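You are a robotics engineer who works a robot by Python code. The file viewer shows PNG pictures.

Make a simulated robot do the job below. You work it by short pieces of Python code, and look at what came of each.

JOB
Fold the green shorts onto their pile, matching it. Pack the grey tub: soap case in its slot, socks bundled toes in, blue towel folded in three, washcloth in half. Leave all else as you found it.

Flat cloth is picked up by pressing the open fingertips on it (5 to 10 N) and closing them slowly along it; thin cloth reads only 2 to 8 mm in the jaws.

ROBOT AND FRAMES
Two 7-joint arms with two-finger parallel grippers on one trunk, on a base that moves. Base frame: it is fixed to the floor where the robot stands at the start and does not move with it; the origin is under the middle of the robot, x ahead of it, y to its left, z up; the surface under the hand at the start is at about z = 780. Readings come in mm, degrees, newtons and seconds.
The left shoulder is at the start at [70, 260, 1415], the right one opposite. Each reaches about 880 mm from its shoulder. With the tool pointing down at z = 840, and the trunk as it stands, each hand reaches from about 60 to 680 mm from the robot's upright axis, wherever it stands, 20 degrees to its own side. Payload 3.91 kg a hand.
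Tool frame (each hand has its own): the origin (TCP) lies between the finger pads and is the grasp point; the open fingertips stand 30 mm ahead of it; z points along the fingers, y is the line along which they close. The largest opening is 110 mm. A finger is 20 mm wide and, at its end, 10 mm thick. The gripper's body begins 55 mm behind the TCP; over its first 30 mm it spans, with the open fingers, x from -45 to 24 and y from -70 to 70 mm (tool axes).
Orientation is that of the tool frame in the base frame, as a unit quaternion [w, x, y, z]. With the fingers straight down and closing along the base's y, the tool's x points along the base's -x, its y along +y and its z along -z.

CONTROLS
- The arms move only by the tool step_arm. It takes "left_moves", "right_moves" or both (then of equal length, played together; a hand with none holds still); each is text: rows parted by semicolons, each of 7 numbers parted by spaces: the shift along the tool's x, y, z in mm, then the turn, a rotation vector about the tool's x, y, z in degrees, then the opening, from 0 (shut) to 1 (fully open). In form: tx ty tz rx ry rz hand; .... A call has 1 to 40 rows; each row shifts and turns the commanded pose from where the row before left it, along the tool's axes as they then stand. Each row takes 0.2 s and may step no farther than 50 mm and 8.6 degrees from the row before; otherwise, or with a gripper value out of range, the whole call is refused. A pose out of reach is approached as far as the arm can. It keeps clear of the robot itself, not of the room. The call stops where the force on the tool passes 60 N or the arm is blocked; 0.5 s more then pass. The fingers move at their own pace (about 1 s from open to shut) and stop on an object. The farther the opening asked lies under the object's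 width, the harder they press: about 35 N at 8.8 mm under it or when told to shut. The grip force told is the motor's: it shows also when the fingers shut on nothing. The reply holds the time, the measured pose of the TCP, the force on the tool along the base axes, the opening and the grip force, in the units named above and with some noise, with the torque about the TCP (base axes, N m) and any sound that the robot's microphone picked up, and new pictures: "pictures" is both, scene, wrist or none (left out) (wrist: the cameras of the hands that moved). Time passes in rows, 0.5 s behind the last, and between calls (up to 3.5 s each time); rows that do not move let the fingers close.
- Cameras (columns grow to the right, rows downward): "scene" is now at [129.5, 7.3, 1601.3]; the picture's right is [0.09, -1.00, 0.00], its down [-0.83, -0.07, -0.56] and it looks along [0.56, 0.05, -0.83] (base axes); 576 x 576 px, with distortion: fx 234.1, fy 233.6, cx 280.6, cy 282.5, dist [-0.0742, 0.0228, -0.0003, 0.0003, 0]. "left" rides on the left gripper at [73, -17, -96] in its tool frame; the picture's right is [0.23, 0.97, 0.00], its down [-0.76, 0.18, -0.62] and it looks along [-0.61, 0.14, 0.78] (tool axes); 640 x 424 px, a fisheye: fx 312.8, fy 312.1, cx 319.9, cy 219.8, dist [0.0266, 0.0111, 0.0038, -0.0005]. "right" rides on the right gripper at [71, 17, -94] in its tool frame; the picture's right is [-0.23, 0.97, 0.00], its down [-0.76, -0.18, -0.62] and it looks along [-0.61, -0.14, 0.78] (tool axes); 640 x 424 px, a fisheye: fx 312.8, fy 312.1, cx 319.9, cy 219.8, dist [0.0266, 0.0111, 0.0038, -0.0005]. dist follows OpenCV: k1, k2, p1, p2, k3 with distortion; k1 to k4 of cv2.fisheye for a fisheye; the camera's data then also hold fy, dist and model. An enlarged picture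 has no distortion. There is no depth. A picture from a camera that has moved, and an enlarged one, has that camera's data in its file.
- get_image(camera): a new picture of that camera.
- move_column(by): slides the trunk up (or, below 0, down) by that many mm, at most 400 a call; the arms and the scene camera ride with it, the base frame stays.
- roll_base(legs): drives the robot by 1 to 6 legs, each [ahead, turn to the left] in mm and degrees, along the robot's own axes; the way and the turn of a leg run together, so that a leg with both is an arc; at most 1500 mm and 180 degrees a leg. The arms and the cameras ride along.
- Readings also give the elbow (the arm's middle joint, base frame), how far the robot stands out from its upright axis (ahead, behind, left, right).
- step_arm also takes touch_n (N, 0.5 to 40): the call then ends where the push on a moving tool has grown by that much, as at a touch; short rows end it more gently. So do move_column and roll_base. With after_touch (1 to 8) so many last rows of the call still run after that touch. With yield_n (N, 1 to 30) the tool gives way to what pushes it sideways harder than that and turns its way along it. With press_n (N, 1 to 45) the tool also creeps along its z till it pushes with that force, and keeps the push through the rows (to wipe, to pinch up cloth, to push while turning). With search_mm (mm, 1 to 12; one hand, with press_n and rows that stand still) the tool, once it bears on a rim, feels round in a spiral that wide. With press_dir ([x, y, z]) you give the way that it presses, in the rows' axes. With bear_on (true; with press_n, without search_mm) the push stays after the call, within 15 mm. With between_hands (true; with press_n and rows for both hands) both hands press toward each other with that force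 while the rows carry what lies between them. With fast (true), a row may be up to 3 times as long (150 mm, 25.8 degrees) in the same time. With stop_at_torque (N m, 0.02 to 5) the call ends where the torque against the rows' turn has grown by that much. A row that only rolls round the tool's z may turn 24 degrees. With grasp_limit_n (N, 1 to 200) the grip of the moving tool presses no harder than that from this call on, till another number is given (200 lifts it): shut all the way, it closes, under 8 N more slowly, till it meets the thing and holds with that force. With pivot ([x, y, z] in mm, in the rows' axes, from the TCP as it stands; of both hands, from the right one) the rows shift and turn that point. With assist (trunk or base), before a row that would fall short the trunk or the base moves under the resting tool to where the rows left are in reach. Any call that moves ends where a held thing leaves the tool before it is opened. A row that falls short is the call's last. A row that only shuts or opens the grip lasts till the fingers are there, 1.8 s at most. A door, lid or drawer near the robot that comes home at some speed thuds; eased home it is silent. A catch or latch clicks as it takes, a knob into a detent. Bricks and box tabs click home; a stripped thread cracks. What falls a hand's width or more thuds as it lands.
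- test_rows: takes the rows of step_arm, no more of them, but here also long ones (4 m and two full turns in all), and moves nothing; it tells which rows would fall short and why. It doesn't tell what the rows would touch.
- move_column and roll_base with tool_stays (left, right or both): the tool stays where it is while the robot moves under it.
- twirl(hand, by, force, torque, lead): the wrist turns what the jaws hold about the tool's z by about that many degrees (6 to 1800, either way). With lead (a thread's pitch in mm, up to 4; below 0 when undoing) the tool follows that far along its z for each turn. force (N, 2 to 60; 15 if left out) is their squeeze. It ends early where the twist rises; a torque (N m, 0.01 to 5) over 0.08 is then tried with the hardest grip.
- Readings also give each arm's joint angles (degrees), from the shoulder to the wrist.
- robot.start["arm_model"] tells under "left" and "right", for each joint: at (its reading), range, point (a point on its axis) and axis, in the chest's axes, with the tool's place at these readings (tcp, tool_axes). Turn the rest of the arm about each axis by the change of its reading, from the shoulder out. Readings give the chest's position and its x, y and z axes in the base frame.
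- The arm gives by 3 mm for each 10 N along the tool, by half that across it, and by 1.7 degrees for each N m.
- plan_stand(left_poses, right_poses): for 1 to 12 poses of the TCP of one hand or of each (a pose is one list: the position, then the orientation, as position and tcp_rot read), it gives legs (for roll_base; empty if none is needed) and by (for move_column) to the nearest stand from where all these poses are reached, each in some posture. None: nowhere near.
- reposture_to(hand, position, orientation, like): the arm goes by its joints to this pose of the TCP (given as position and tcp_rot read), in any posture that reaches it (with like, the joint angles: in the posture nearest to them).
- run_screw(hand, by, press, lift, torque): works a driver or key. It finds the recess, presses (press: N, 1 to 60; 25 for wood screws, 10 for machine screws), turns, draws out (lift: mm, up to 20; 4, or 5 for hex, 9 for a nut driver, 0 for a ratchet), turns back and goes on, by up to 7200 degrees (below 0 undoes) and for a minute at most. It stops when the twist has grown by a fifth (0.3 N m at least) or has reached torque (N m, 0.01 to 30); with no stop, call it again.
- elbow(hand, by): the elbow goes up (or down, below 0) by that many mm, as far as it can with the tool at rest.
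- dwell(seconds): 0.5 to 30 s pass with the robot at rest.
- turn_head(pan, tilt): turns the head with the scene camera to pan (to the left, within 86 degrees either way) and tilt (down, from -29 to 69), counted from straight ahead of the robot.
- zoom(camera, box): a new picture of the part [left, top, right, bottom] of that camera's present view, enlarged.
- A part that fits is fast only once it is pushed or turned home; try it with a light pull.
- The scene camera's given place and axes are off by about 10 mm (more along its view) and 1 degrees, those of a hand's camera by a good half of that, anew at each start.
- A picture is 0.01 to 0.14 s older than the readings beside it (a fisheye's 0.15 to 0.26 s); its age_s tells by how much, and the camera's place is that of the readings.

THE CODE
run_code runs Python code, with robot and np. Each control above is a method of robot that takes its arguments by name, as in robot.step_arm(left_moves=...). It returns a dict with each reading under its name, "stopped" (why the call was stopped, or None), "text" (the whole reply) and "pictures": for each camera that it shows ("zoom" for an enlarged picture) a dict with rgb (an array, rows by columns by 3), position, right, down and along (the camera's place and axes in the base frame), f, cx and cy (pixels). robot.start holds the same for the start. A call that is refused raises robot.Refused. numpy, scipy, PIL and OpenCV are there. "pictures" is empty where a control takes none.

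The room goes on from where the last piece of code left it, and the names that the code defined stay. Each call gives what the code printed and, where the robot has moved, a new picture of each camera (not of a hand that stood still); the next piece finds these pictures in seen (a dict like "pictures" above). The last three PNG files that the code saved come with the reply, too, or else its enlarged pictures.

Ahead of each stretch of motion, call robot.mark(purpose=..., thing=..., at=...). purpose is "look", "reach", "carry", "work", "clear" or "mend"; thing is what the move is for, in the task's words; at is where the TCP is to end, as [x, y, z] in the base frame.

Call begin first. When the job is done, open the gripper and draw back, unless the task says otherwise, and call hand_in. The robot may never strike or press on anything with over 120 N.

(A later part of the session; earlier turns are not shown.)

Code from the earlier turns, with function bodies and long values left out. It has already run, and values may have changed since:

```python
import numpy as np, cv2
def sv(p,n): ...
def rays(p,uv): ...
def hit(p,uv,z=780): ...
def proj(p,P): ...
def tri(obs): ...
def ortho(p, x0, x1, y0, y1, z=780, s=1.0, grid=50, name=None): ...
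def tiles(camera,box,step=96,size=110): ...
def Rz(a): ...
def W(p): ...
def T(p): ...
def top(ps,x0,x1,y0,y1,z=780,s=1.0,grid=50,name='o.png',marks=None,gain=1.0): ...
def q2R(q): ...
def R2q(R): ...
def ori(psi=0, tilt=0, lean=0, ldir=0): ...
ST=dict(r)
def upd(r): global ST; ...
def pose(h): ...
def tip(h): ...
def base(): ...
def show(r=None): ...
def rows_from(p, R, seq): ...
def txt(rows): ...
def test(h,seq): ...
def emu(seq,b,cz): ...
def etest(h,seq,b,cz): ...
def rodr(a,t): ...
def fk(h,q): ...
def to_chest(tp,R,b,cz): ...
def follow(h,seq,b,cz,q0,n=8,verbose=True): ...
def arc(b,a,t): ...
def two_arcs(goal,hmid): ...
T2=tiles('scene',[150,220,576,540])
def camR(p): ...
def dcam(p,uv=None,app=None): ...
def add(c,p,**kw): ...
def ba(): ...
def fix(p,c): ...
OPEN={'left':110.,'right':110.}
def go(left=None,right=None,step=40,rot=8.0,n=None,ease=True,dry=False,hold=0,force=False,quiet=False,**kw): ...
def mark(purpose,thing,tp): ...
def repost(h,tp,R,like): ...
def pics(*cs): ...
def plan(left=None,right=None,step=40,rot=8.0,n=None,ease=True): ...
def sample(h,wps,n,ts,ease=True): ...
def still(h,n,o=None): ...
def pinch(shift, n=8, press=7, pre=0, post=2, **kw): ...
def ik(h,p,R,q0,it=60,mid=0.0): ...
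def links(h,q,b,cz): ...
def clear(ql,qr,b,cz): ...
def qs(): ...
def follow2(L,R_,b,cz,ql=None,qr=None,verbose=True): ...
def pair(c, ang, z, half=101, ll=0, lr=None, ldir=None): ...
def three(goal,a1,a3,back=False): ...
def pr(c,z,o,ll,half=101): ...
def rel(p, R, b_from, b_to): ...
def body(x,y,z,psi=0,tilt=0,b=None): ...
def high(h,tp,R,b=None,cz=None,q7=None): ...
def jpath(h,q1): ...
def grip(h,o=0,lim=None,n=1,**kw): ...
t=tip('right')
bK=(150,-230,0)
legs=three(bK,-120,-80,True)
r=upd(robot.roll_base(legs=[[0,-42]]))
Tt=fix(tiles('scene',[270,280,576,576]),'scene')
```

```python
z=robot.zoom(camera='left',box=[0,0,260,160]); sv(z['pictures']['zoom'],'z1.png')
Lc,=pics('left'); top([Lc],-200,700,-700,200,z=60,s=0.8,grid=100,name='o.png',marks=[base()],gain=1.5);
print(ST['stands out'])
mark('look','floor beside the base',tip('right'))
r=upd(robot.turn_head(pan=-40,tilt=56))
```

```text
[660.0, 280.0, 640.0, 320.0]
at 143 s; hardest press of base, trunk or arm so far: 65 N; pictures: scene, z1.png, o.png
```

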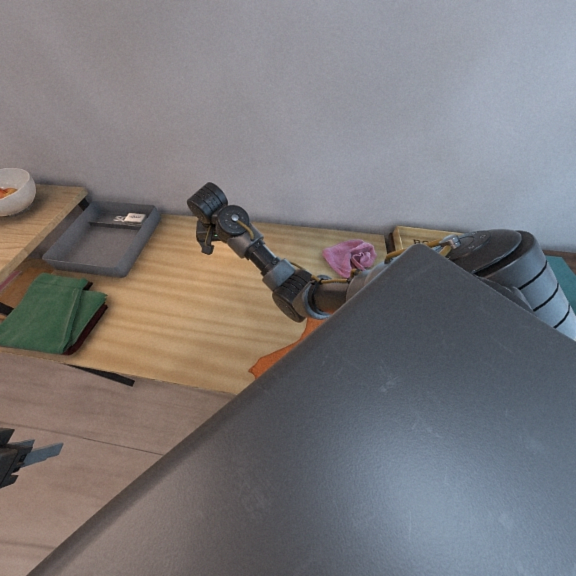

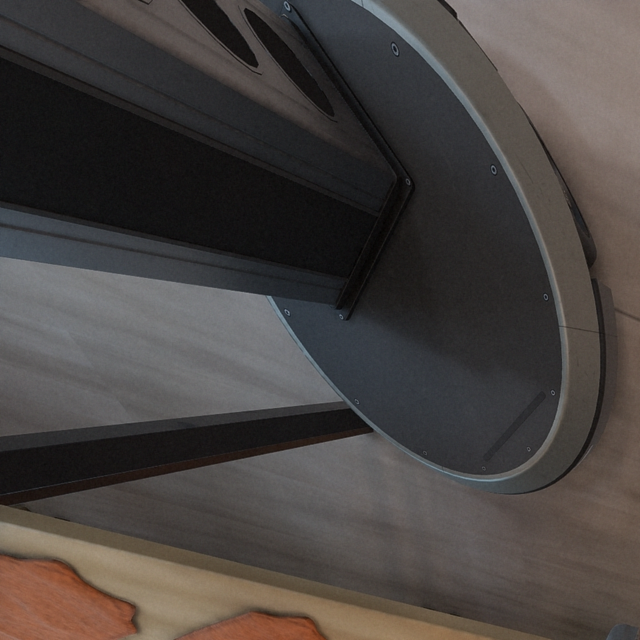

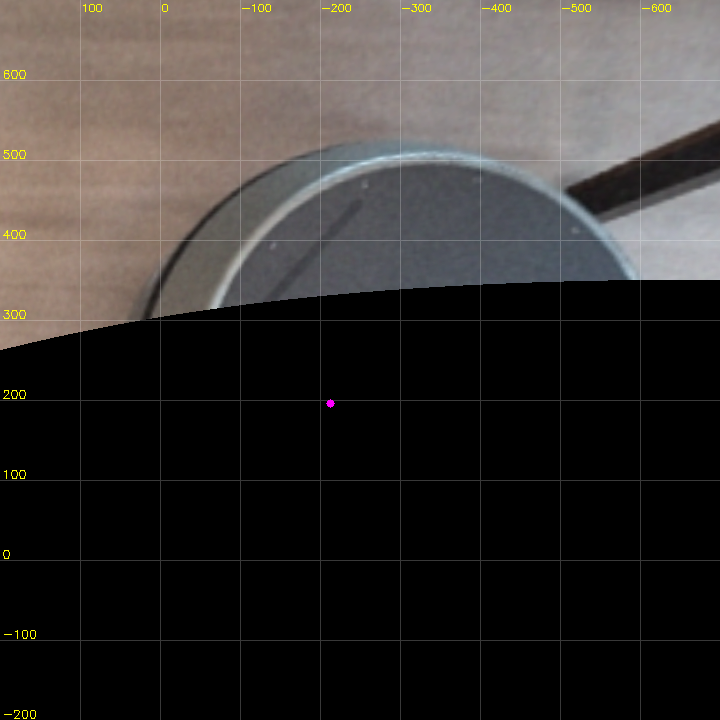

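```python
# sock 1: cuff edge (758,-256), toe edge about (442,-72); sock 2 is 195 mm to the right and 3 nearer
fd=np.array([0.485,-0.875,0])
toe1=np.array([438,-70,783.]); cuff1=np.array([758,-256,783.]); d21=np.array([-3,-195,0])
for b in [(170,-130,-15),(190,-130,-12),(150,-150,-10)]:
    print(b)
    l0=(toe1+d21+20*fd,ori(-151),50); r0=(cuff1+d21+[-20,0,0],ori(90),50)
    ql,e1=high('left',l0[0],l0[1],b); qr,e2=high('right',r0[0],r0[1],b)
    L=[l0,(l0[0]+[-50,90,150],l0[1],0),(toe1+40*fd,l0[1],0),([575,-235,800],ori(-140),0),([600,-100,950],ori(-140),0)]
    R_=[r0,(r0[0]+[-50,90,150],r0[1],0),(cuff1+[-40,0,0],r0[1],0),(cuff1+[-40,-100,100],r0[1],0),([520,-190,810],ori(60),0)]
    follow2(L,R_,b,1310,ql,qr)
```

```text
(170, -130, -15)
   [ 445. -282.  783.] [ 735. -451.  783.] err 0 0 clear 195 [  64  -15 -111   87  -75  -25   58] [  71    0 -108   27  -65    6   16]
   [ 395. -192.  933.] [ 685. -361.  933.] err 0 0 clear 249 [  90  -18 -112  131  -73  -14  101] [  91    8 -110   79  -71    4   57]
   [ 457. -105.  783.] [ 718. -256.  783.] err 0 0 clear 213 [  63    9 -116  118  -76  -37   64] [  69  -19 -111   25  -66    3   33]
   [ 575 -235  800] [ 718. -356.  883.] err 0 0 clear 168 [  72   -1 -110   86  -70  -17   52] [  84    2 -109   61  -70    4   46]
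   [ 600 -100  950] [ 520 -190  810] err 0 0 clear 106 [  94   19 -111  122  -71   -7   66] [  71   -8 -111   93  -73  -20  116]
(190, -130, -12)
   [ 445. -282.  783.] [ 735. -451.  783.] err 0 0 clear 244 [  62  -19 -111   86  -76  -26   57] [  72   13 -108   51  -63   -1   29]
   [ 395. -192.  933.] [ 685. -361.  933.] err 0 0 clear 251 [  86  -21 -108  130  -80  -13  101] [  91   14 -110   90  -70    1   63]
   [ 457. -105.  783.] [ 718. -256.  783.] err 0 0 clear 250 [  63    4 -117  117  -77  -37   66] [  71   -7 -109   49  -66   -4   47]
   [ 575 -235  800] [ 718. -356.  883.] err 0 0 clear 167 [  71   -5 -110   85  -70  -18   53] [  84   10 -109   74  -69    0   53]
   [ 600 -100  950] [ 520 -190  810] err 0 0 clear 102 [  94   15 -111  122  -71   -7   68] [  71   -5 -112  100  -73  -22  123]
(150, -150, -10)
   [ 445. -282.  783.] [ 735. -451.  783.] err 0 0 clear 219 [  64  -15 -111   85  -74  -24   51] [  71    5 -108   32  -64    5   22]
   [ 395. -192.  933.] [ 685. -361.  933.] err 0 0 clear 275 [  91  -15 -112  130  -72  -13   92] [  91   11 -110   80  -71    4   59]
   [ 457. -105.  783.] [ 718. -256.  783.] err 0 0 clear 217 [  64   10 -114  115  -74  -35   54] [  69  -17 -111   24  -66    5   35]
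   [ 575 -235  800] [ 718. -356.  883.] err 0 0 clear 171 [  72   -4 -109   80  -69  -15   44] [  84    6 -109   62  -70    4   48]
   [ 600 -100  950] [ 520 -190  810] err 0 0 clear 106 [  94   18 -111  115  -71   -4   56] [  72   -6 -111   91  -72  -19  118]
at 143 s; hardest press of base, trunk or arm so far: 65 N; pictures: none, as the robot has not moved
```

```python
mark('reach','socks',[735,-451,783])
r=upd(robot.roll_base(legs=[[110,0],[0,-58],[-75,0]])); show(r)
r=upd(robot.turn_head(pan=0,tilt=58))
Tt=fix(tiles('scene',[200,260,470,430]),'scene')
top(Tt,380,800,-520,0,z=783,s=2,grid=20,name='o.png');
```

```text
left tip [639.3 134.1 949.2] z [ 0.07 -0.11 -0.99] face -55 open 49.6 gf 0.0 F [0.  0.  0.2] elb [ 580.  391. 1303.] q [91, 60, -108, 132, -69, -15, 114]
right tip [ 757.5 -467.8  923.8] z [ 0.14 -0.15 -0.98] face -45 open 105.7 gf 0.2 F [-0.  -0.2 -0.5] elb [ 442. -435. 1008.] q [32, 1, -8, 89, -6, -112, 46]
base [ 198.6 -117.4  -10.6] chest z 1310.4 t 148.2
  > hardest press of base, trunk or arm so far: 65 N
  > stops so far: 3
at 150 s; hardest press of base, trunk or arm so far: 65 N; pictures: scene, right, left, o.png
```

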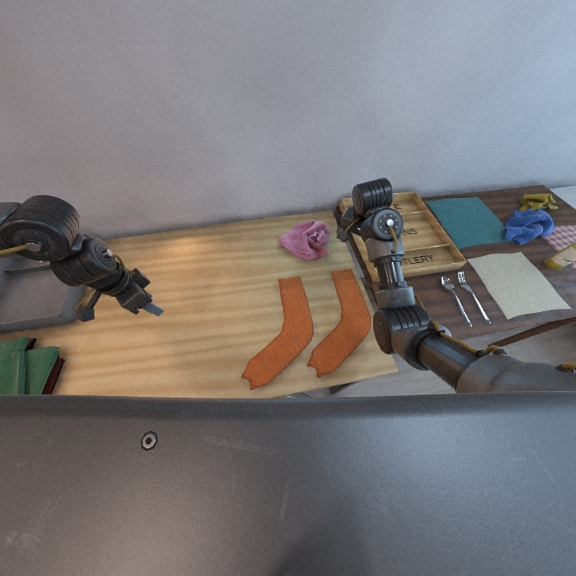

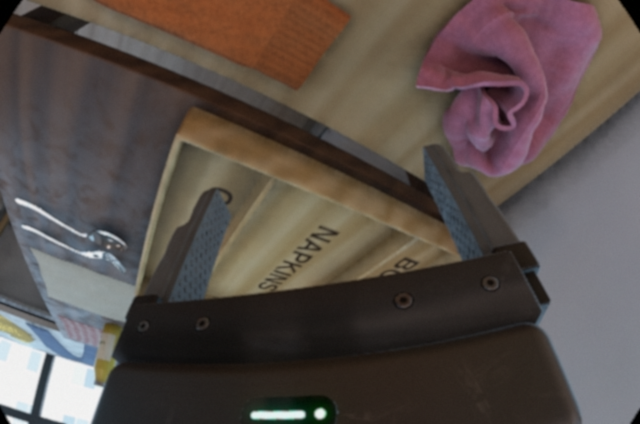

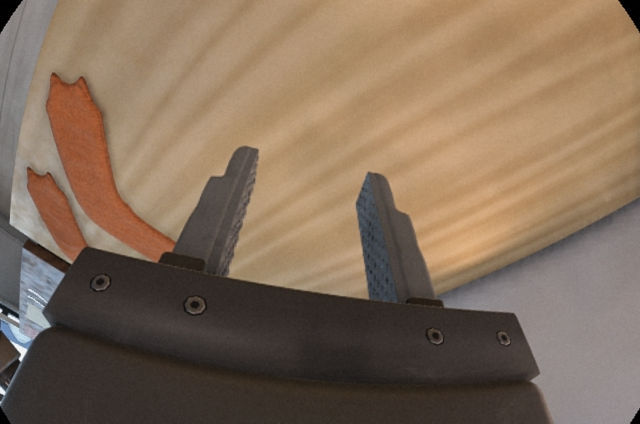

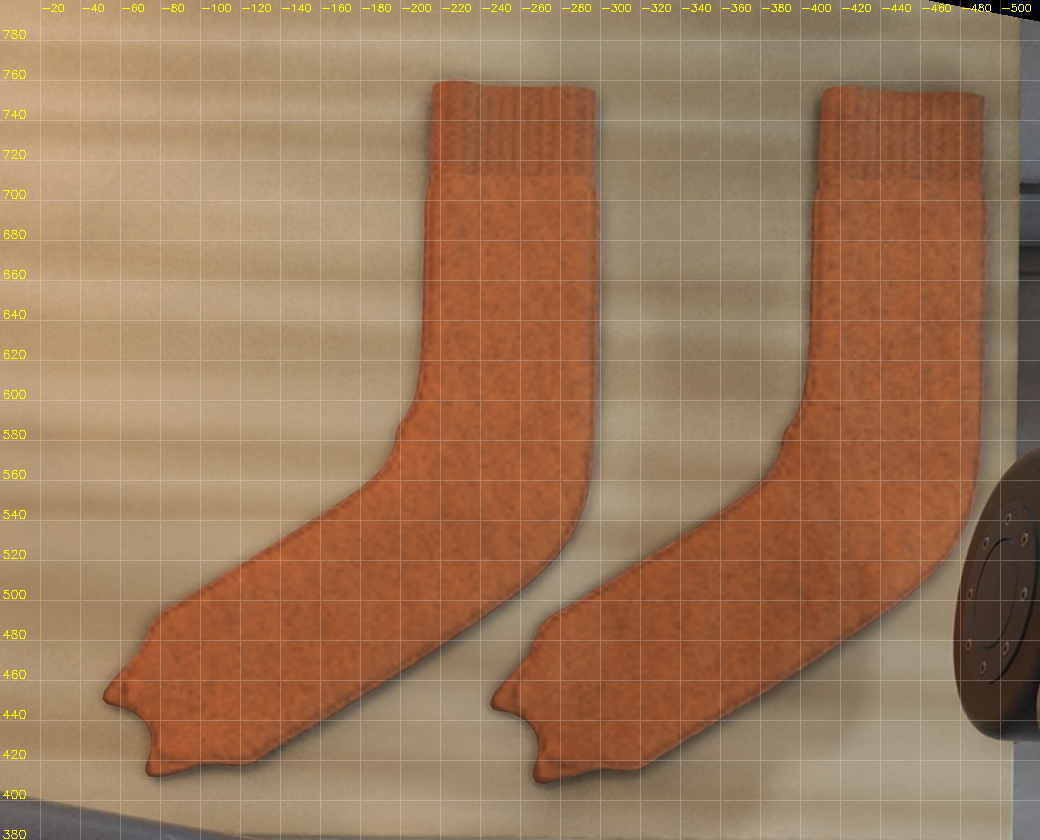

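```python
fd=np.array([0.49,-0.872,0]); toe1=np.array([432,-62,0.]); cuff1=np.array([757,-256,0.]); d21=np.array([-3,-194,0])
Z=lambda p,z: np.array([p[0],p[1],z],float)
pl=toe1+d21+28*fd; prr=cuff1+d21+[-20,0,0]
q1,e=high('right',Z(prr,890),ori(90)); print(q1.round(),e); jpath('right',q1)
OPEN['right']=105.7
mark('reach','socks',Z(prr,783))
r=repost('right',Z(prr,890),ori(90),q1)
L=[([520,-120,900],ori(-120),50),(Z(pl,840),ori(-151),50),(Z(pl,792),ori(-151),50)]
R_=[(Z(prr,870),ori(90),70),(Z(prr,840),ori(90),50),(Z(prr,792),ori(90),50)]
follow2(L,R_,base(),1310)
r=go(left=L,right=R_,step=40)
```

```text
[  85.   23. -109.   74.  -69.    1.   42.] 9.296430713908971e-05
     right 0.2 tip [ 878. -398. 1010.] elbow [ 488. -459. 1053.]
     right 0.4 tip [ 922. -296. 1041.] elbow [ 522. -485. 1104.]
     right 0.6 tip [ 896. -247.  992.] elbow [ 543. -512. 1158.]
     right 0.8 tip [ 828. -307.  916.] elbow [ 553. -540. 1214.]
left tip [637.9 134.3 950. ] z [ 0.08 -0.11 -0.99] face -55 open 49.6 gf 0.1 F [-0.2 -0.1  0.2] elb [ 580.  391. 1303.] q [91, 60, -108, 132, -69, -15, 114]
right tip [ 734.5 -449.7  890.3] z [ 0.  0. -1.] face 90 open 105.7 gf 0.0 F [0.2 0.1 0.3] elb [ 549. -570. 1269.] q [85, 22, -108, 74, -69, 1, 42]
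base [ 198.6 -117.3  -10.6] chest z 1310.0 t 153.0
  > hardest press of base, trunk or arm so far: 65 N
  > stops so far: 3
   [ 520 -120  900] [ 734. -450.  870.] err 0 0 clear 372 [  86    1 -113  125  -73  -17  103] [  83   22 -109   72  -68    0   40]
   [ 443. -280.  840.] [ 734. -450.  840.] err 5 0 clear 244 [  67  -21 -106   92  -82  -22   64] [  79   21 -108   68  -66   -1   38]
   [ 443. -280.  792.] [ 734. -450.  792.] err 0 0 clear 249 [  59  -21 -108   83  -81  -28   56] [  74   18 -108   60  -63   -2   32]
left tip [ 442.9 -280.5  792.4] z [-0. -0. -1.] face -151 open 49.6 gf 0.1 F [-0.1 -0.1  0.3] elb [ 575.  -96. 1147.] q [63, -22, -112, 85, -76, -23, 58]
right tip [ 733.3 -449.6  791.8] z [-0. -0. -1.] face 90 open 49.7 gf 0.1 F [-0.2 -0.3  0.3] elb [ 550. -539. 1205.] q [75, 18, -112, 60, -60, 0, 35]
base [ 198.6 -117.3  -10.6] chest z 1310.8 t 157.1
  > left joints allow a turn about the tool's z of: [0.0, -110.0]
  > right joints allow a turn about the tool's z of: [160.0, -230.0]
  > hardest press of base, trunk or arm so far: 65 N
  > stops so far: 3
at 157 s; hardest press of base, trunk or arm so far: 65 N; pictures: scene, right, left
```

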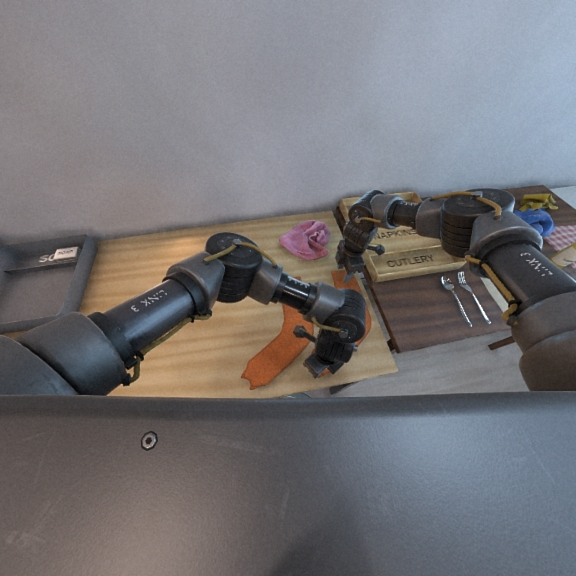

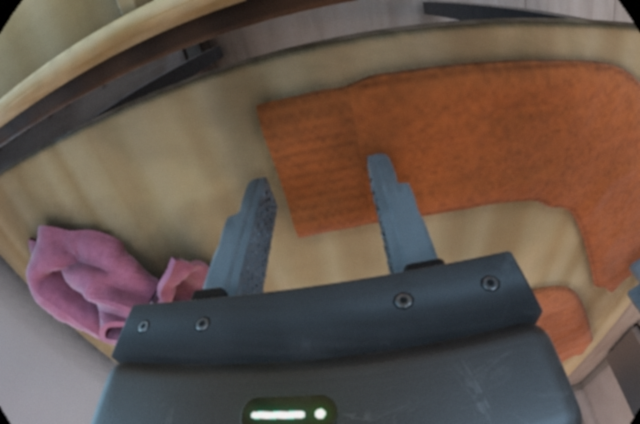

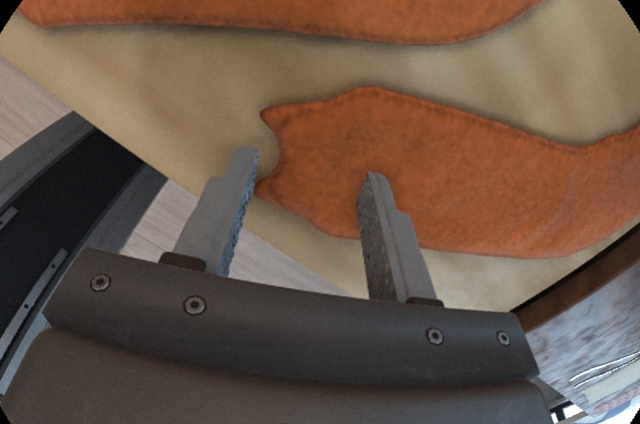

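```python
mark('carry','socks',Z(cuff1+[-40,0,0],795))
r=pinch({'left':8*fd,'right':[-18,0,0]},n=8,pre=6,press=7)
```

```text
left tip [ 445.4 -287.7  782.2] z [ 0.   -0.01 -1.  ] face -151 open 3.2 gf 29.3 F [-0.8  0.7  5.7] elb [ 570.  -99. 1143.] q [62, -22, -113, 82, -74, -24, 56]
right tip [ 716.7 -449.4  781.8] z [-0. -0. -1.] face 90 open 4.2 gf 33.8 F [1.2 0.4 9.1] elb [ 544. -549. 1198.] q [74, 19, -111, 64, -60, -2, 36]
base [ 198.6 -117.3  -10.6] chest z 1310.8 t 160.5
  > left joints allow a turn about the tool's z of: [0.0, -120.0]
  > right joints allow a turn about the tool's z of: [160.0, -230.0]
  > hardest press of base, trunk or arm so far: 65 N
  > stops so far: 3
at 161 s; hardest press of base, trunk or arm so far: 65 N; pictures: scene, right, left
```

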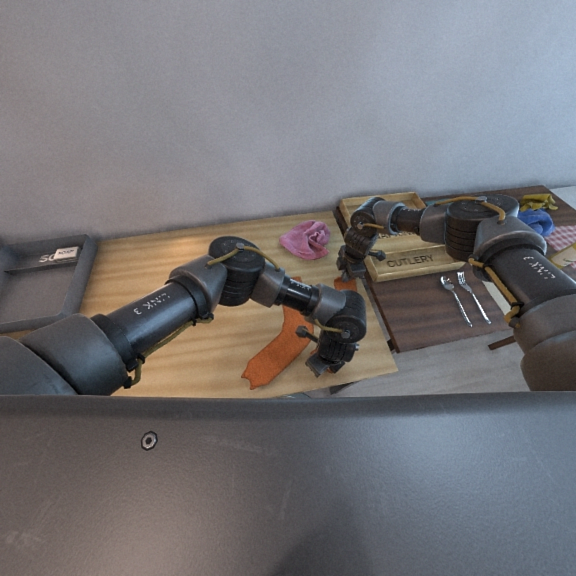

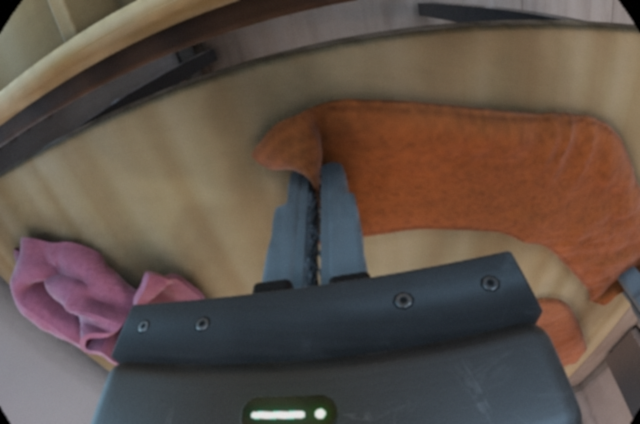

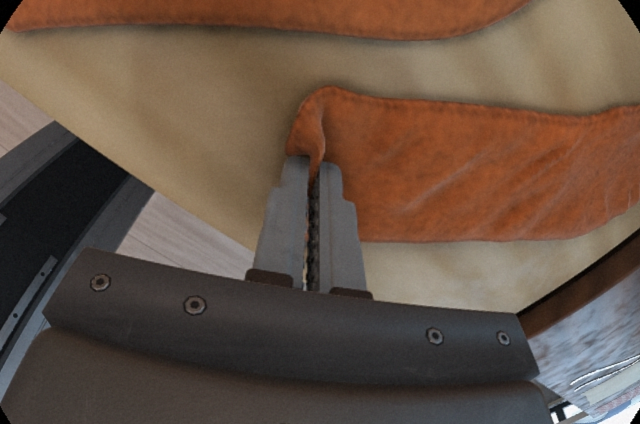

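```python
tl=toe1+51*fd; tr=cuff1+[-43,0,0]; nn=np.array([0.503,0.864,0])
Rl=ori(-151); Rr=ori(90)
L=[([445,-262,860],Rl),(Z(tl-100*nn,912),Rl),(Z(tl-55*nn,858),Rl),(Z(tl,800),Rl)]
R_=[([708,-420,860],Rr),(Z(tr-100*nn,912),Rr),(Z(tr-55*nn,858),Rr),(Z(tr,800),Rr)]
follow2([l+(0,) for l in L],[l+(0,) for l in R_],base(),1310)
r=go(left=L,right=R_,step=20)
Lc,Rc=pics('left','right')
top([Lc],380,800,-400,0,z=785,s=1.6,grid=20,name='o1.png');top([Rc],380,800,-400,0,z=785,s=1.6,grid=20,name='o2.png');
Tt=fix(tiles('scene',[220,260,350,410]),'scene')
top(Tt,380,800,-400,0,z=785,s=1.6,grid=20,name='o.png');
```

```text
[ 445 -262  860] [ 708 -420  860] err 0 0 clear 247 [  72  -21 -108   99  -82  -18   71] [  82   22 -109   80  -67   -4   48]
   [ 407. -193.  912.] [ 664. -342.  912.] err 0 0 clear 242 [  81  -21 -108  124  -82  -15   94] [  89   17 -110   98  -70   -4   69]
   [ 429. -154.  858.] [ 686. -304.  858.] err 0 0 clear 245 [  76  -14 -117  123  -77  -24   87] [  81   10 -110   84  -68   -6   64]
   [ 457. -106.  800.] [ 714. -256.  800.] err 0 0 clear 254 [  66   -1 -118  118  -77  -34   71] [  73    0 -109   63  -66   -6   54]
left tip [ 457.6 -106.2  797.8] z [-0.  0. -1.] face -151 open 3.2 gf 29.4 F [-0.1 -0.2  0.2] elb [ 648.   13. 1172.] q [71, -3, -125, 118, -68, -32, 71]
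right tip [ 712.4 -256.5  796.7] z [ 0.  0. -1.] face -270 open 4.1 gf 33.5 F [-0.  -0.6  0.3] elb [ 581. -417. 1204.] q [76, -2, -115, 64, -62, -3, 57]
base [ 198.6 -117.3  -10.6] chest z 1310.5 t 165.4
  > left joints allow a turn about the tool's z of: [250.0, -100.0]
  > right joints allow a turn about the tool's z of: [130.0, -250.0]
  > hardest press of base, trunk or arm so far: 65 N
  > stops so far: 3
at 165 s; hardest press of base, trunk or arm so far: 65 N; pictures: scene, right, left, o1.png, o2.png, o.png
```

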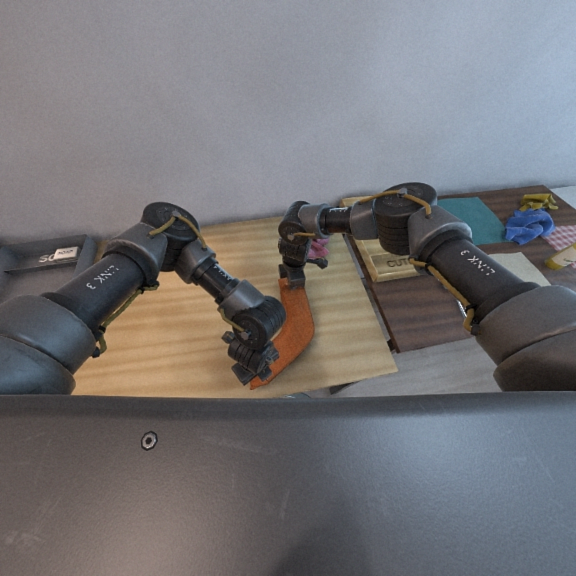

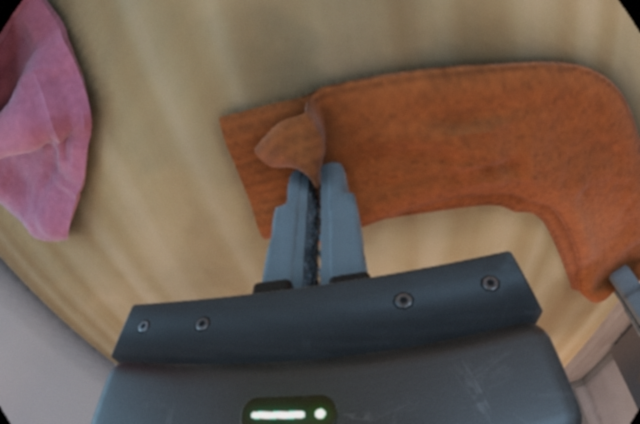

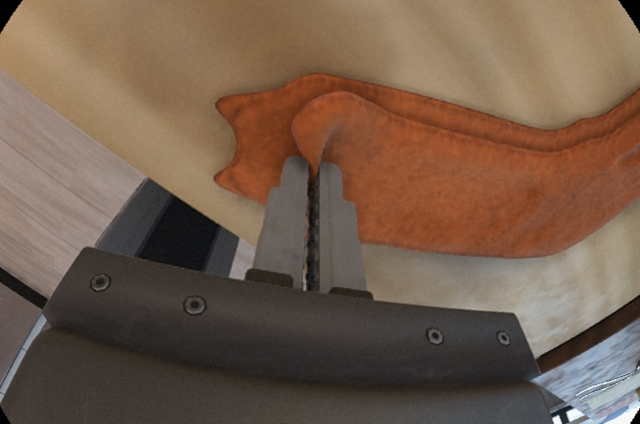

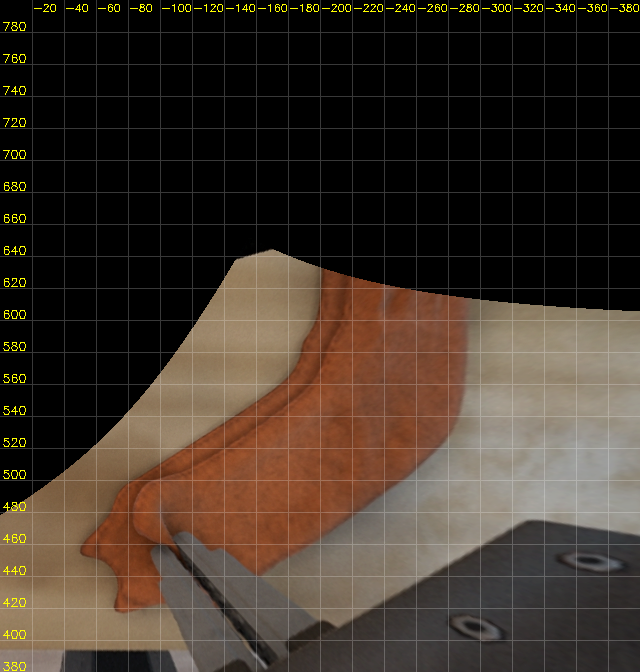

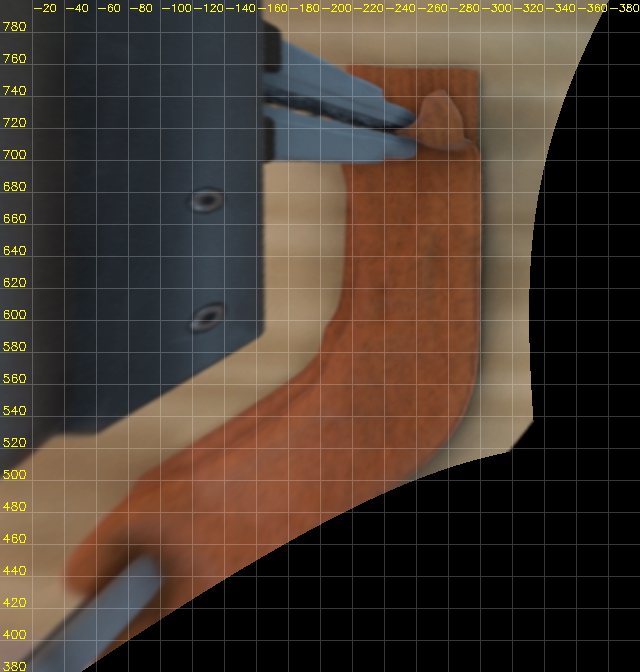

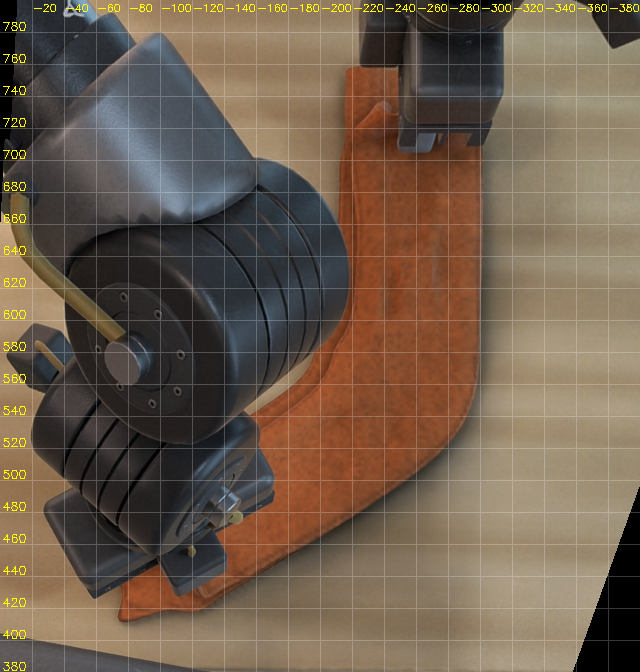

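```python
L=[(Z(tl,789),Rl,0)]; R_=[(Z(tr,789),Rr,0)]
r=go(left=L,right=R_,n=2,quiet=True)
L=[(Z(tl-20*fd,790),Rl,44),(Z(tl-50*fd,790),Rl,52),(Z(tl-45*fd,812),Rl,52),(Z(toe1+26*fd,812),Rl,52)]
R_=[(Z(tr+[20,0,0],790),Rr,44),(Z(tr+[48,0,0],790),Rr,52),(Z(tr+[50,-30,0],835),Rr,52),([750,-340,860],Rr,52)]
r=go(left=L,right=R_,step=14)
Lc,Rc=pics('left','right')
top([Lc],380,620,-300,0,z=785,s=2.5,grid=20,name='o1.png',marks=[tip('left')]);top([Rc],500,800,-400,-100,z=785,s=2,grid=20,name='o2.png');
```

```text
left tip [445.1 -84.6 811.5] z [ 0.  0. -1.] face -151 open 52.2 gf 0.0 F [-0.1 -0.1  0.1] elb [ 650.   12. 1177.] q [72, -4, -127, 125, -71, -35, 78]
right tip [ 750.8 -340.4  859.9] z [ 0.  0. -1.] face 90 open 52.2 gf 0.1 F [-0.1  0.3  0. ] elb [ 583. -477. 1249.] q [82, 7, -112, 65, -66, 3, 49]
base [ 198.6 -117.3  -10.6] chest z 1310.2 t 169.7
  > left joints allow a turn about the tool's z of: [250.0, -90.0]
  > right joints allow a turn about the tool's z of: [130.0, -240.0]
  > hardest press of base, trunk or arm so far: 65 N
  > stops so far: 3
at 170 s; hardest press of base, trunk or arm so far: 65 N; pictures: scene, right, left, o1.png, o2.png
```

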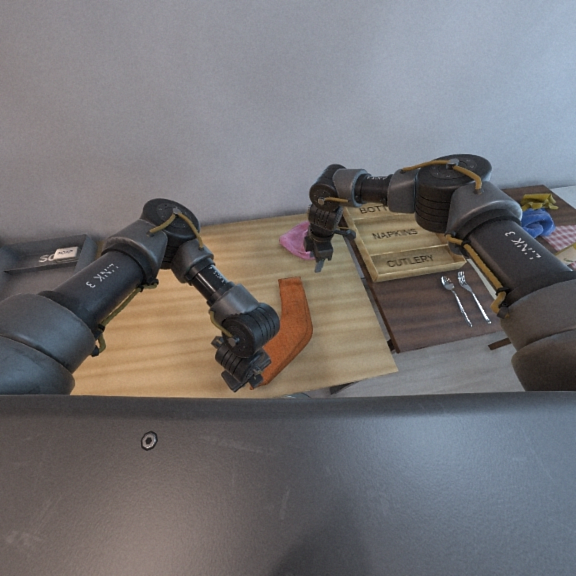

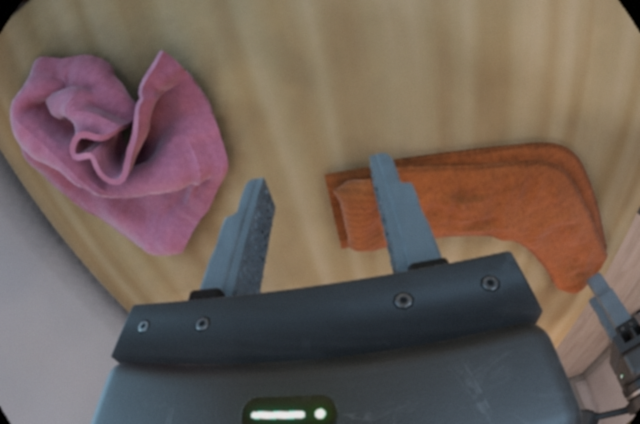

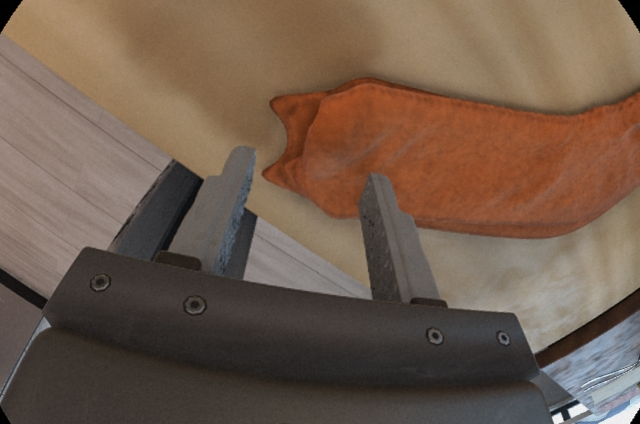

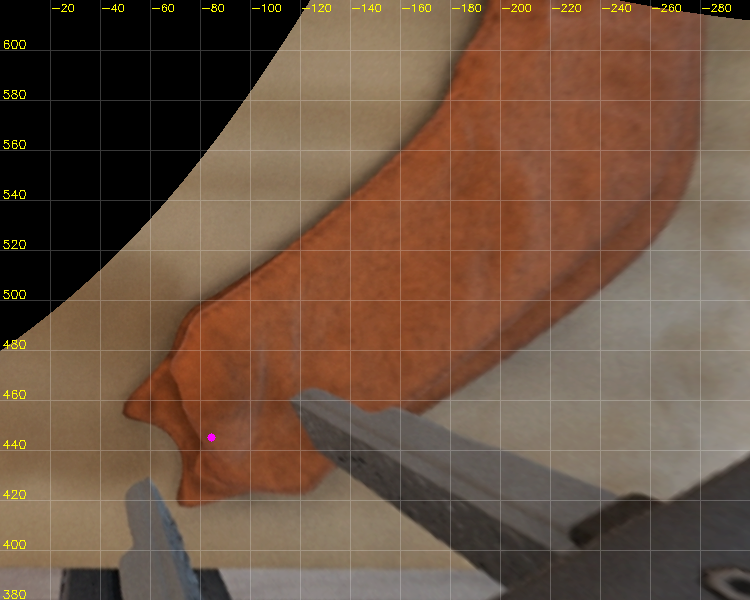

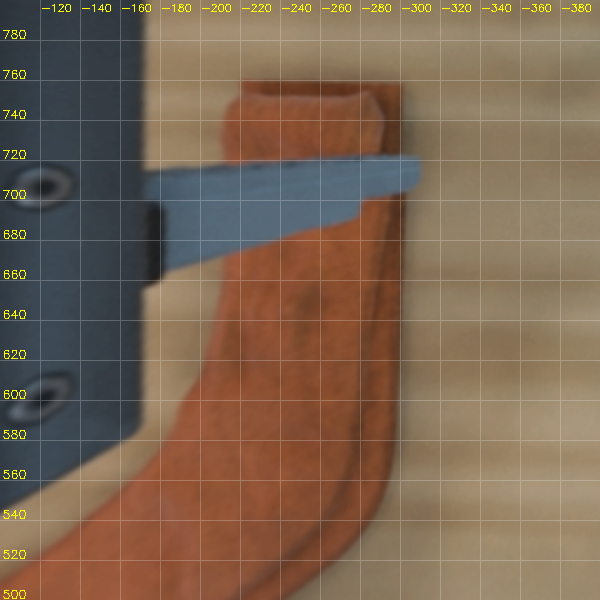

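```python
z=robot.zoom(camera='left',box=[240,50,420,230]); sv(z['pictures']['zoom'],'z1.png')
z=robot.zoom(camera='right',box=[300,140,430,270]); sv(z['pictures']['zoom'],'z2.png')
Tt=fix(tiles('scene',[220,260,350,410]),'scene')
top(Tt,380,800,-360,0,z=785,s=2,grid=20,name='o.png');
```

```text
at 170 s; hardest press of base, trunk or arm so far: 65 N; pictures: z1.png, z2.png, o.png
```

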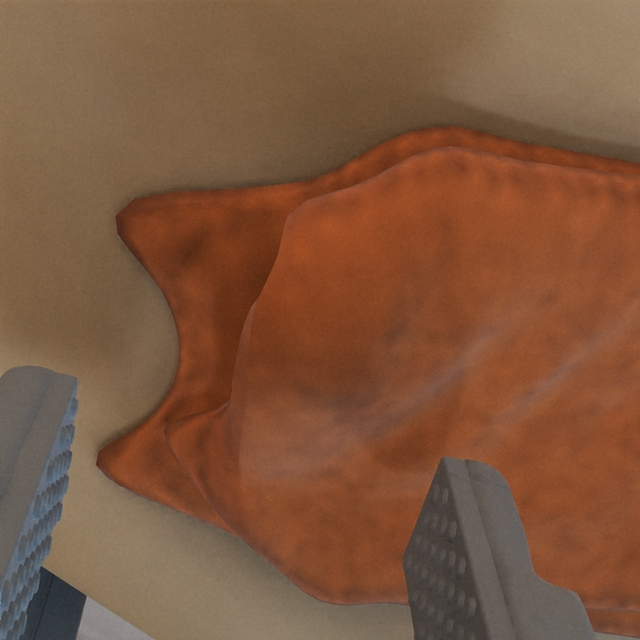

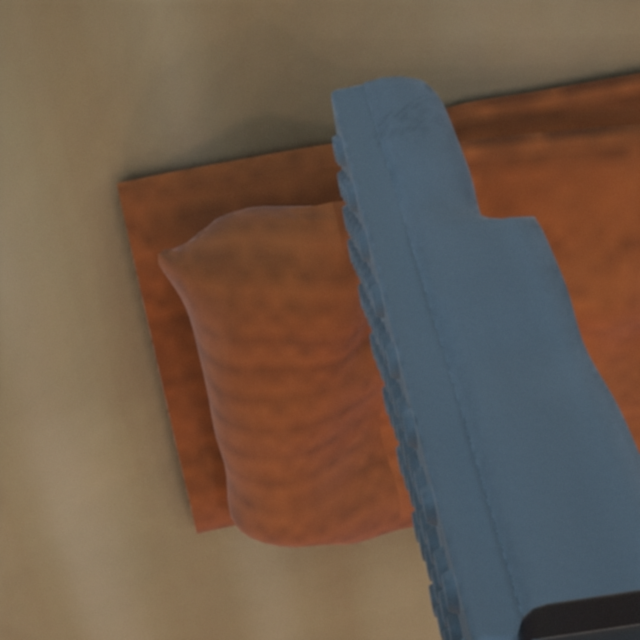

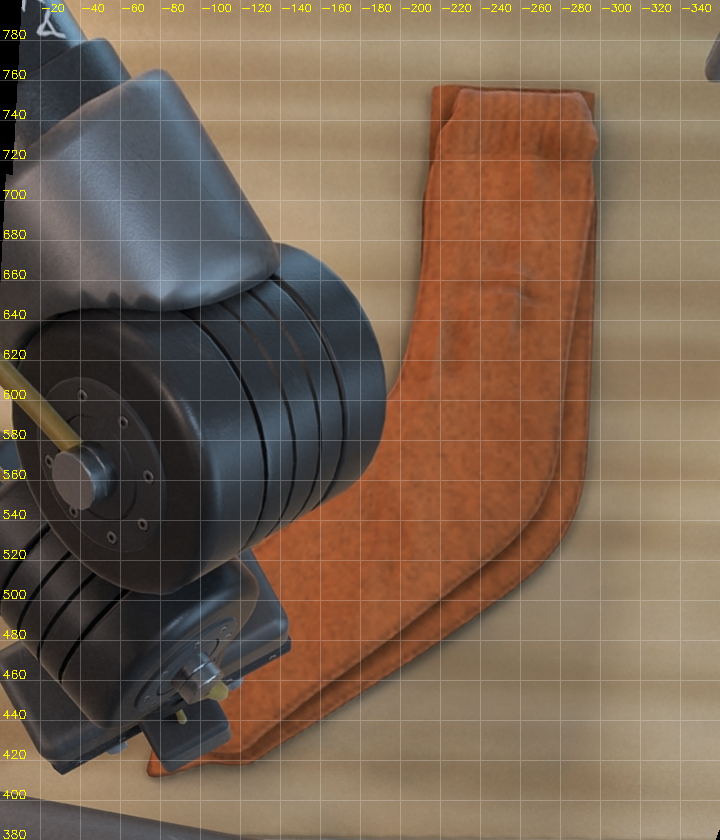

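```python
mark('work','socks',Z(toe1+137*fd,795))
side=np.array([0.872,0.49,0])
p0=toe1+28*fd+1*side
r=go(left=[(Z(p0,794),Rl,56)],step=10,quiet=True)
r=pinch({'left':20*fd},n=8,pre=6,press=7)
```

```text
left tip [ 455.  -103.4  784.1] z [-0. -0. -1.] face -151 open 3.7 gf 29.7 F [-1.6  1.5  6.8] elb [ 644.   19. 1160.] q [69, -2, -126, 117, -67, -34, 68]
right tip [ 750.2 -340.   859.7] z [ 0.  0. -1.] face 90 open 52.2 gf 0.1 F [0.1 0.2 0.6] elb [ 583. -477. 1249.] q [82, 7, -112, 65, -66, 3, 49]
base [ 198.6 -117.3  -10.6] chest z 1310.2 t 174.1
  > left joints allow a turn about the tool's z of: [240.0, -100.0]
  > hardest press of base, trunk or arm so far: 65 N
  > stops so far: 3
at 174 s; hardest press of base, trunk or arm so far: 65 N; pictures: scene, left
```

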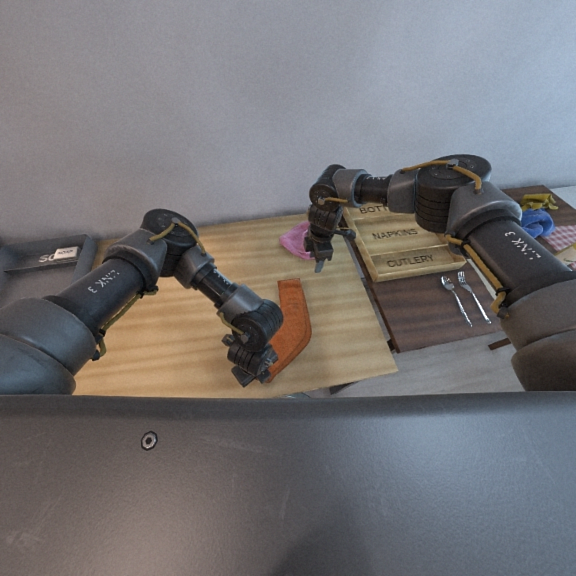

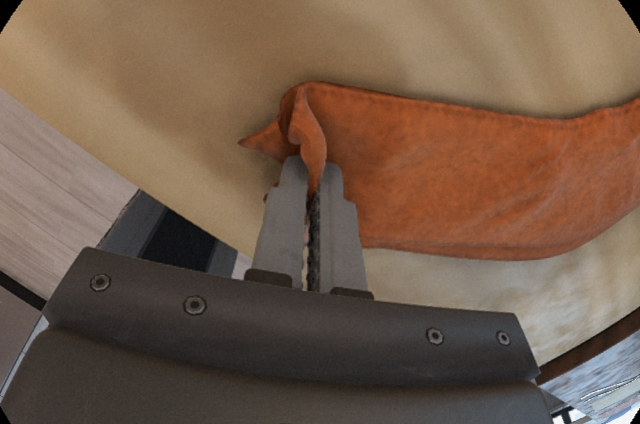

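```python
p1=toe1+58*fd
r=go(left=[(Z(p1,812),Rl)],step=10)
z=robot.zoom(camera='left',box=[190,30,430,270]); sv(z['pictures']['zoom'],'z1.png')
```

```text
left tip [ 461.5 -112.7  810. ] z [ 0.    0.01 -1.  ] face -151 open 3.6 gf 30.2 F [-0.3 -0.2  0.1] elb [ 650.    7. 1182.] q [73, -4, -124, 119, -70, -30, 73]
right tip [ 750.5 -340.2  859.6] z [-0.  0. -1.] face 90 open 52.2 gf 0.1 F [0.1 0.3 0.2] elb [ 583. -477. 1249.] q [82, 7, -112, 65, -66, 3, 49]
base [ 198.6 -117.3  -10.6] chest z 1310.2 t 175.4
  > left joints allow a turn about the tool's z of: [250.0, -100.0]
  > hardest press of base, trunk or arm so far: 65 N
  > stops so far: 3
at 175 s; hardest press of base, trunk or arm so far: 65 N; pictures: scene, left, z1.png
```

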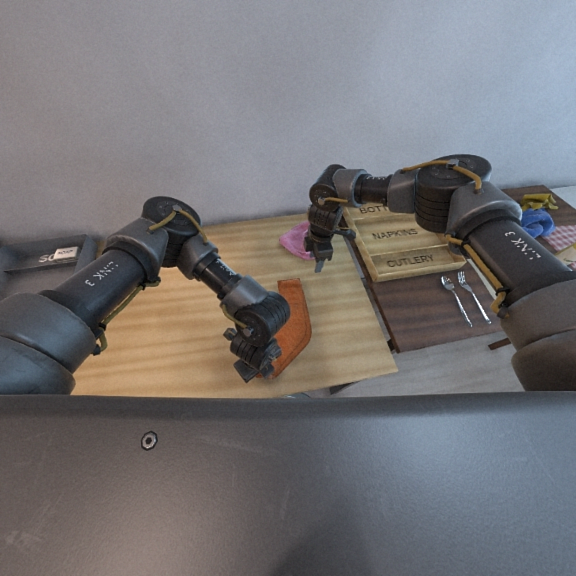

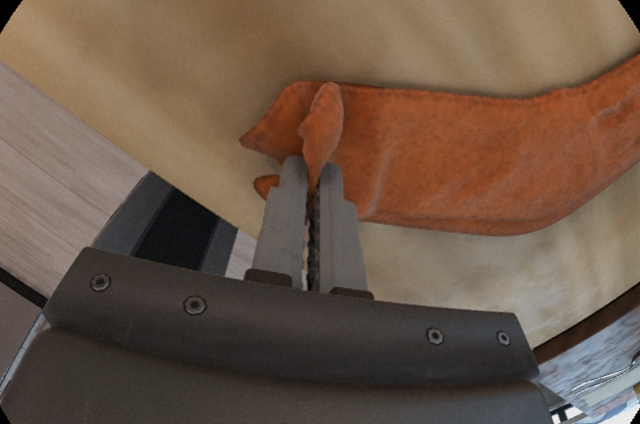

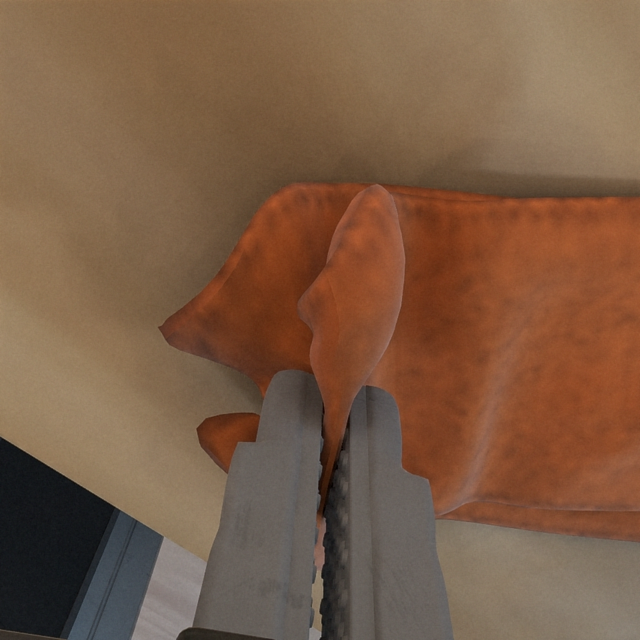

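```python
back=np.degrees(np.arctan2(-fd[1],-fd[0]))
L=[(Z(toe1+100*fd,826),ori(-151,0,12,back),0),(Z(toe1+143*fd,798),ori(-151,0,30,back),0)]
follow2(L,[(tip('right'),pose('right')[1],0)]*2,base(),1310)
r=go(left=L,step=12,rot=5,quiet=True)
L=[(Z(toe1+156*fd,804),ori(-151,0,30,back),36),(Z(toe1+180*fd,812),ori(-151,0,26,back),40),(Z(toe1+150*fd,850),ori(-151,0,15,back),50),(Z(toe1+32*fd,825),Rl,50)]
r=go(left=L[:1],n=3,quiet=True)
r=go(left=L[1:],step=22,rot=6)
Lc,=pics('left')
top([Lc],380,620,-300,0,z=783,s=2.5,grid=20,name='o1.png',marks=[tip('left')]);
```

```text
[ 481. -149.  826.] [ 750. -340.  860.] err 0 0 clear 256 [  74   -9 -116  104  -76  -10   64] [  81    8 -109   65  -68    1   48]
   [ 502. -187.  798.] [ 750. -340.  860.] err 12 0 clear 192 [  70  -21 -120   68  -82   10   42] [  81    8 -109   65  -68    1   48]
rows 10 TEST: left hand would fall short: row 10 (row 10: the arm would meet the robot's body; short by 5.0 mm and 1.0 degrees; the last pose is in reach with the trunk moved by -50.0 mm; with assist the robot looks for a place from which the rows are in reach)
Traceback (most recent call last):
  File "code63", line 5, in <module>
    r=go(left=L,step=12,rot=5,quiet=True)
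  File "code20", line 40, in go
    raise RuntimeError('not in reach')
RuntimeError: not in reach
at 175 s; hardest press of base, trunk or arm so far: 65 N; pictures: scene
```

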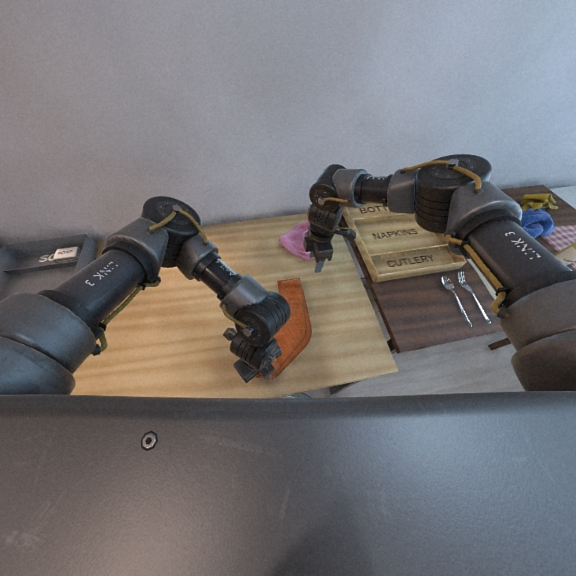

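```python
L=[(Z(toe1+100*fd,826),ori(-151,0,8,back),0),(Z(toe1+143*fd,797),ori(-151,0,20,back),0)]
r=go(left=L,step=12,rot=5,quiet=True)
L=[(Z(toe1+156*fd,800),ori(-151,0,20,back),36),(Z(toe1+184*fd,806),ori(-151,0,12,back),40),(Z(toe1+160*fd,850),ori(-151,0,8,back),50),(Z(toe1+32*fd,825),Rl,50)]
r=go(left=L[:1],n=3,quiet=True)
r=go(left=L[1:],step=22,rot=6)
Lc,=pics('left')
top([Lc],380,620,-300,0,z=783,s=2.5,grid=20,name='o1.png',marks=[tip('left')]);
```

```text
left tip [447.8 -89.1 824.8] z [ 0. -0. -1.] face -151 open 50.0 gf 0.2 F [-0.1 -0.3  0.4] elb [ 653.   10. 1187.] q [74, -4, -125, 127, -72, -33, 79]
right tip [ 750.4 -340.3  859.5] z [-0.  0. -1.] face 90 open 52.2 gf 0.0 F [0.1 0.3 0.1] elb [ 583. -477. 1249.] q [82, 7, -112, 65, -66, 3, 49]
base [ 198.6 -117.3  -10.6] chest z 1310.1 t 181.9
  > left joints allow a turn about the tool's z of: [250.0, -90.0]
  > hardest press of base, trunk or arm so far: 65 N
  > stops so far: 3
at 182 s; hardest press of base, trunk or arm so far: 65 N; pictures: scene, left, o1.png
```

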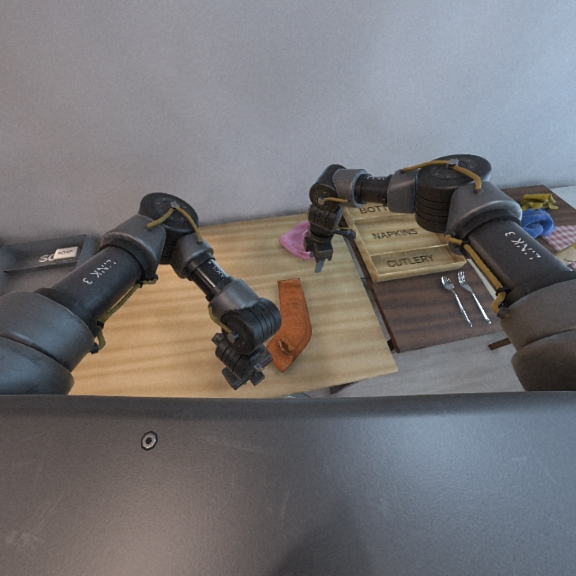

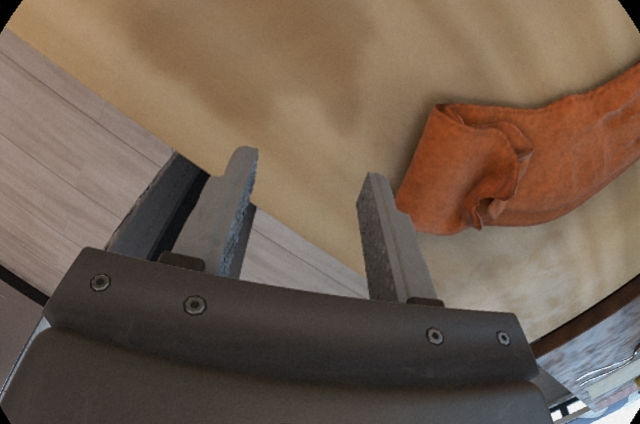

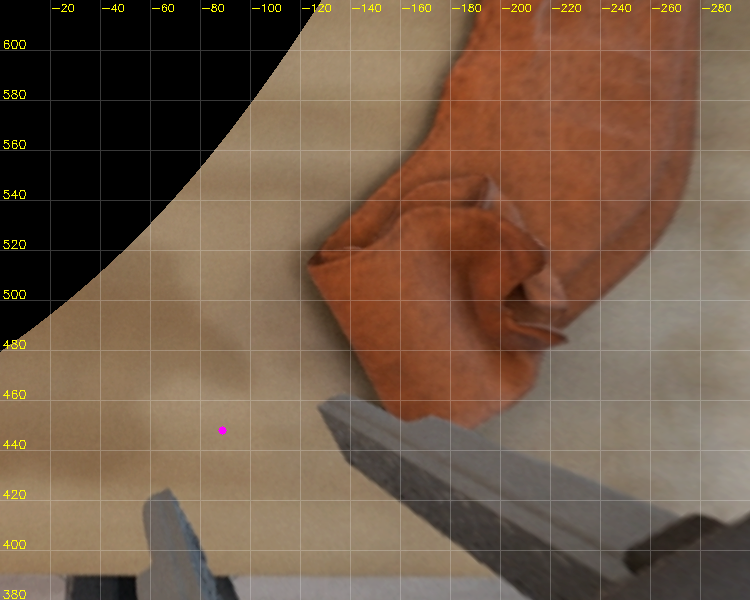

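```python
z=robot.zoom(camera='left',box=[380,70,580,270]); sv(z['pictures']['zoom'],'z1.png')
Tt=fix(tiles('scene',[240,270,340,390],size=70,step=55),'scene')
top(Tt,420,780,-330,-80,z=787,s=2.5,grid=20,name='o.png');
```

```text
at 182 s; hardest press of base, trunk or arm so far: 65 N; pictures: z1.png, o.png
```

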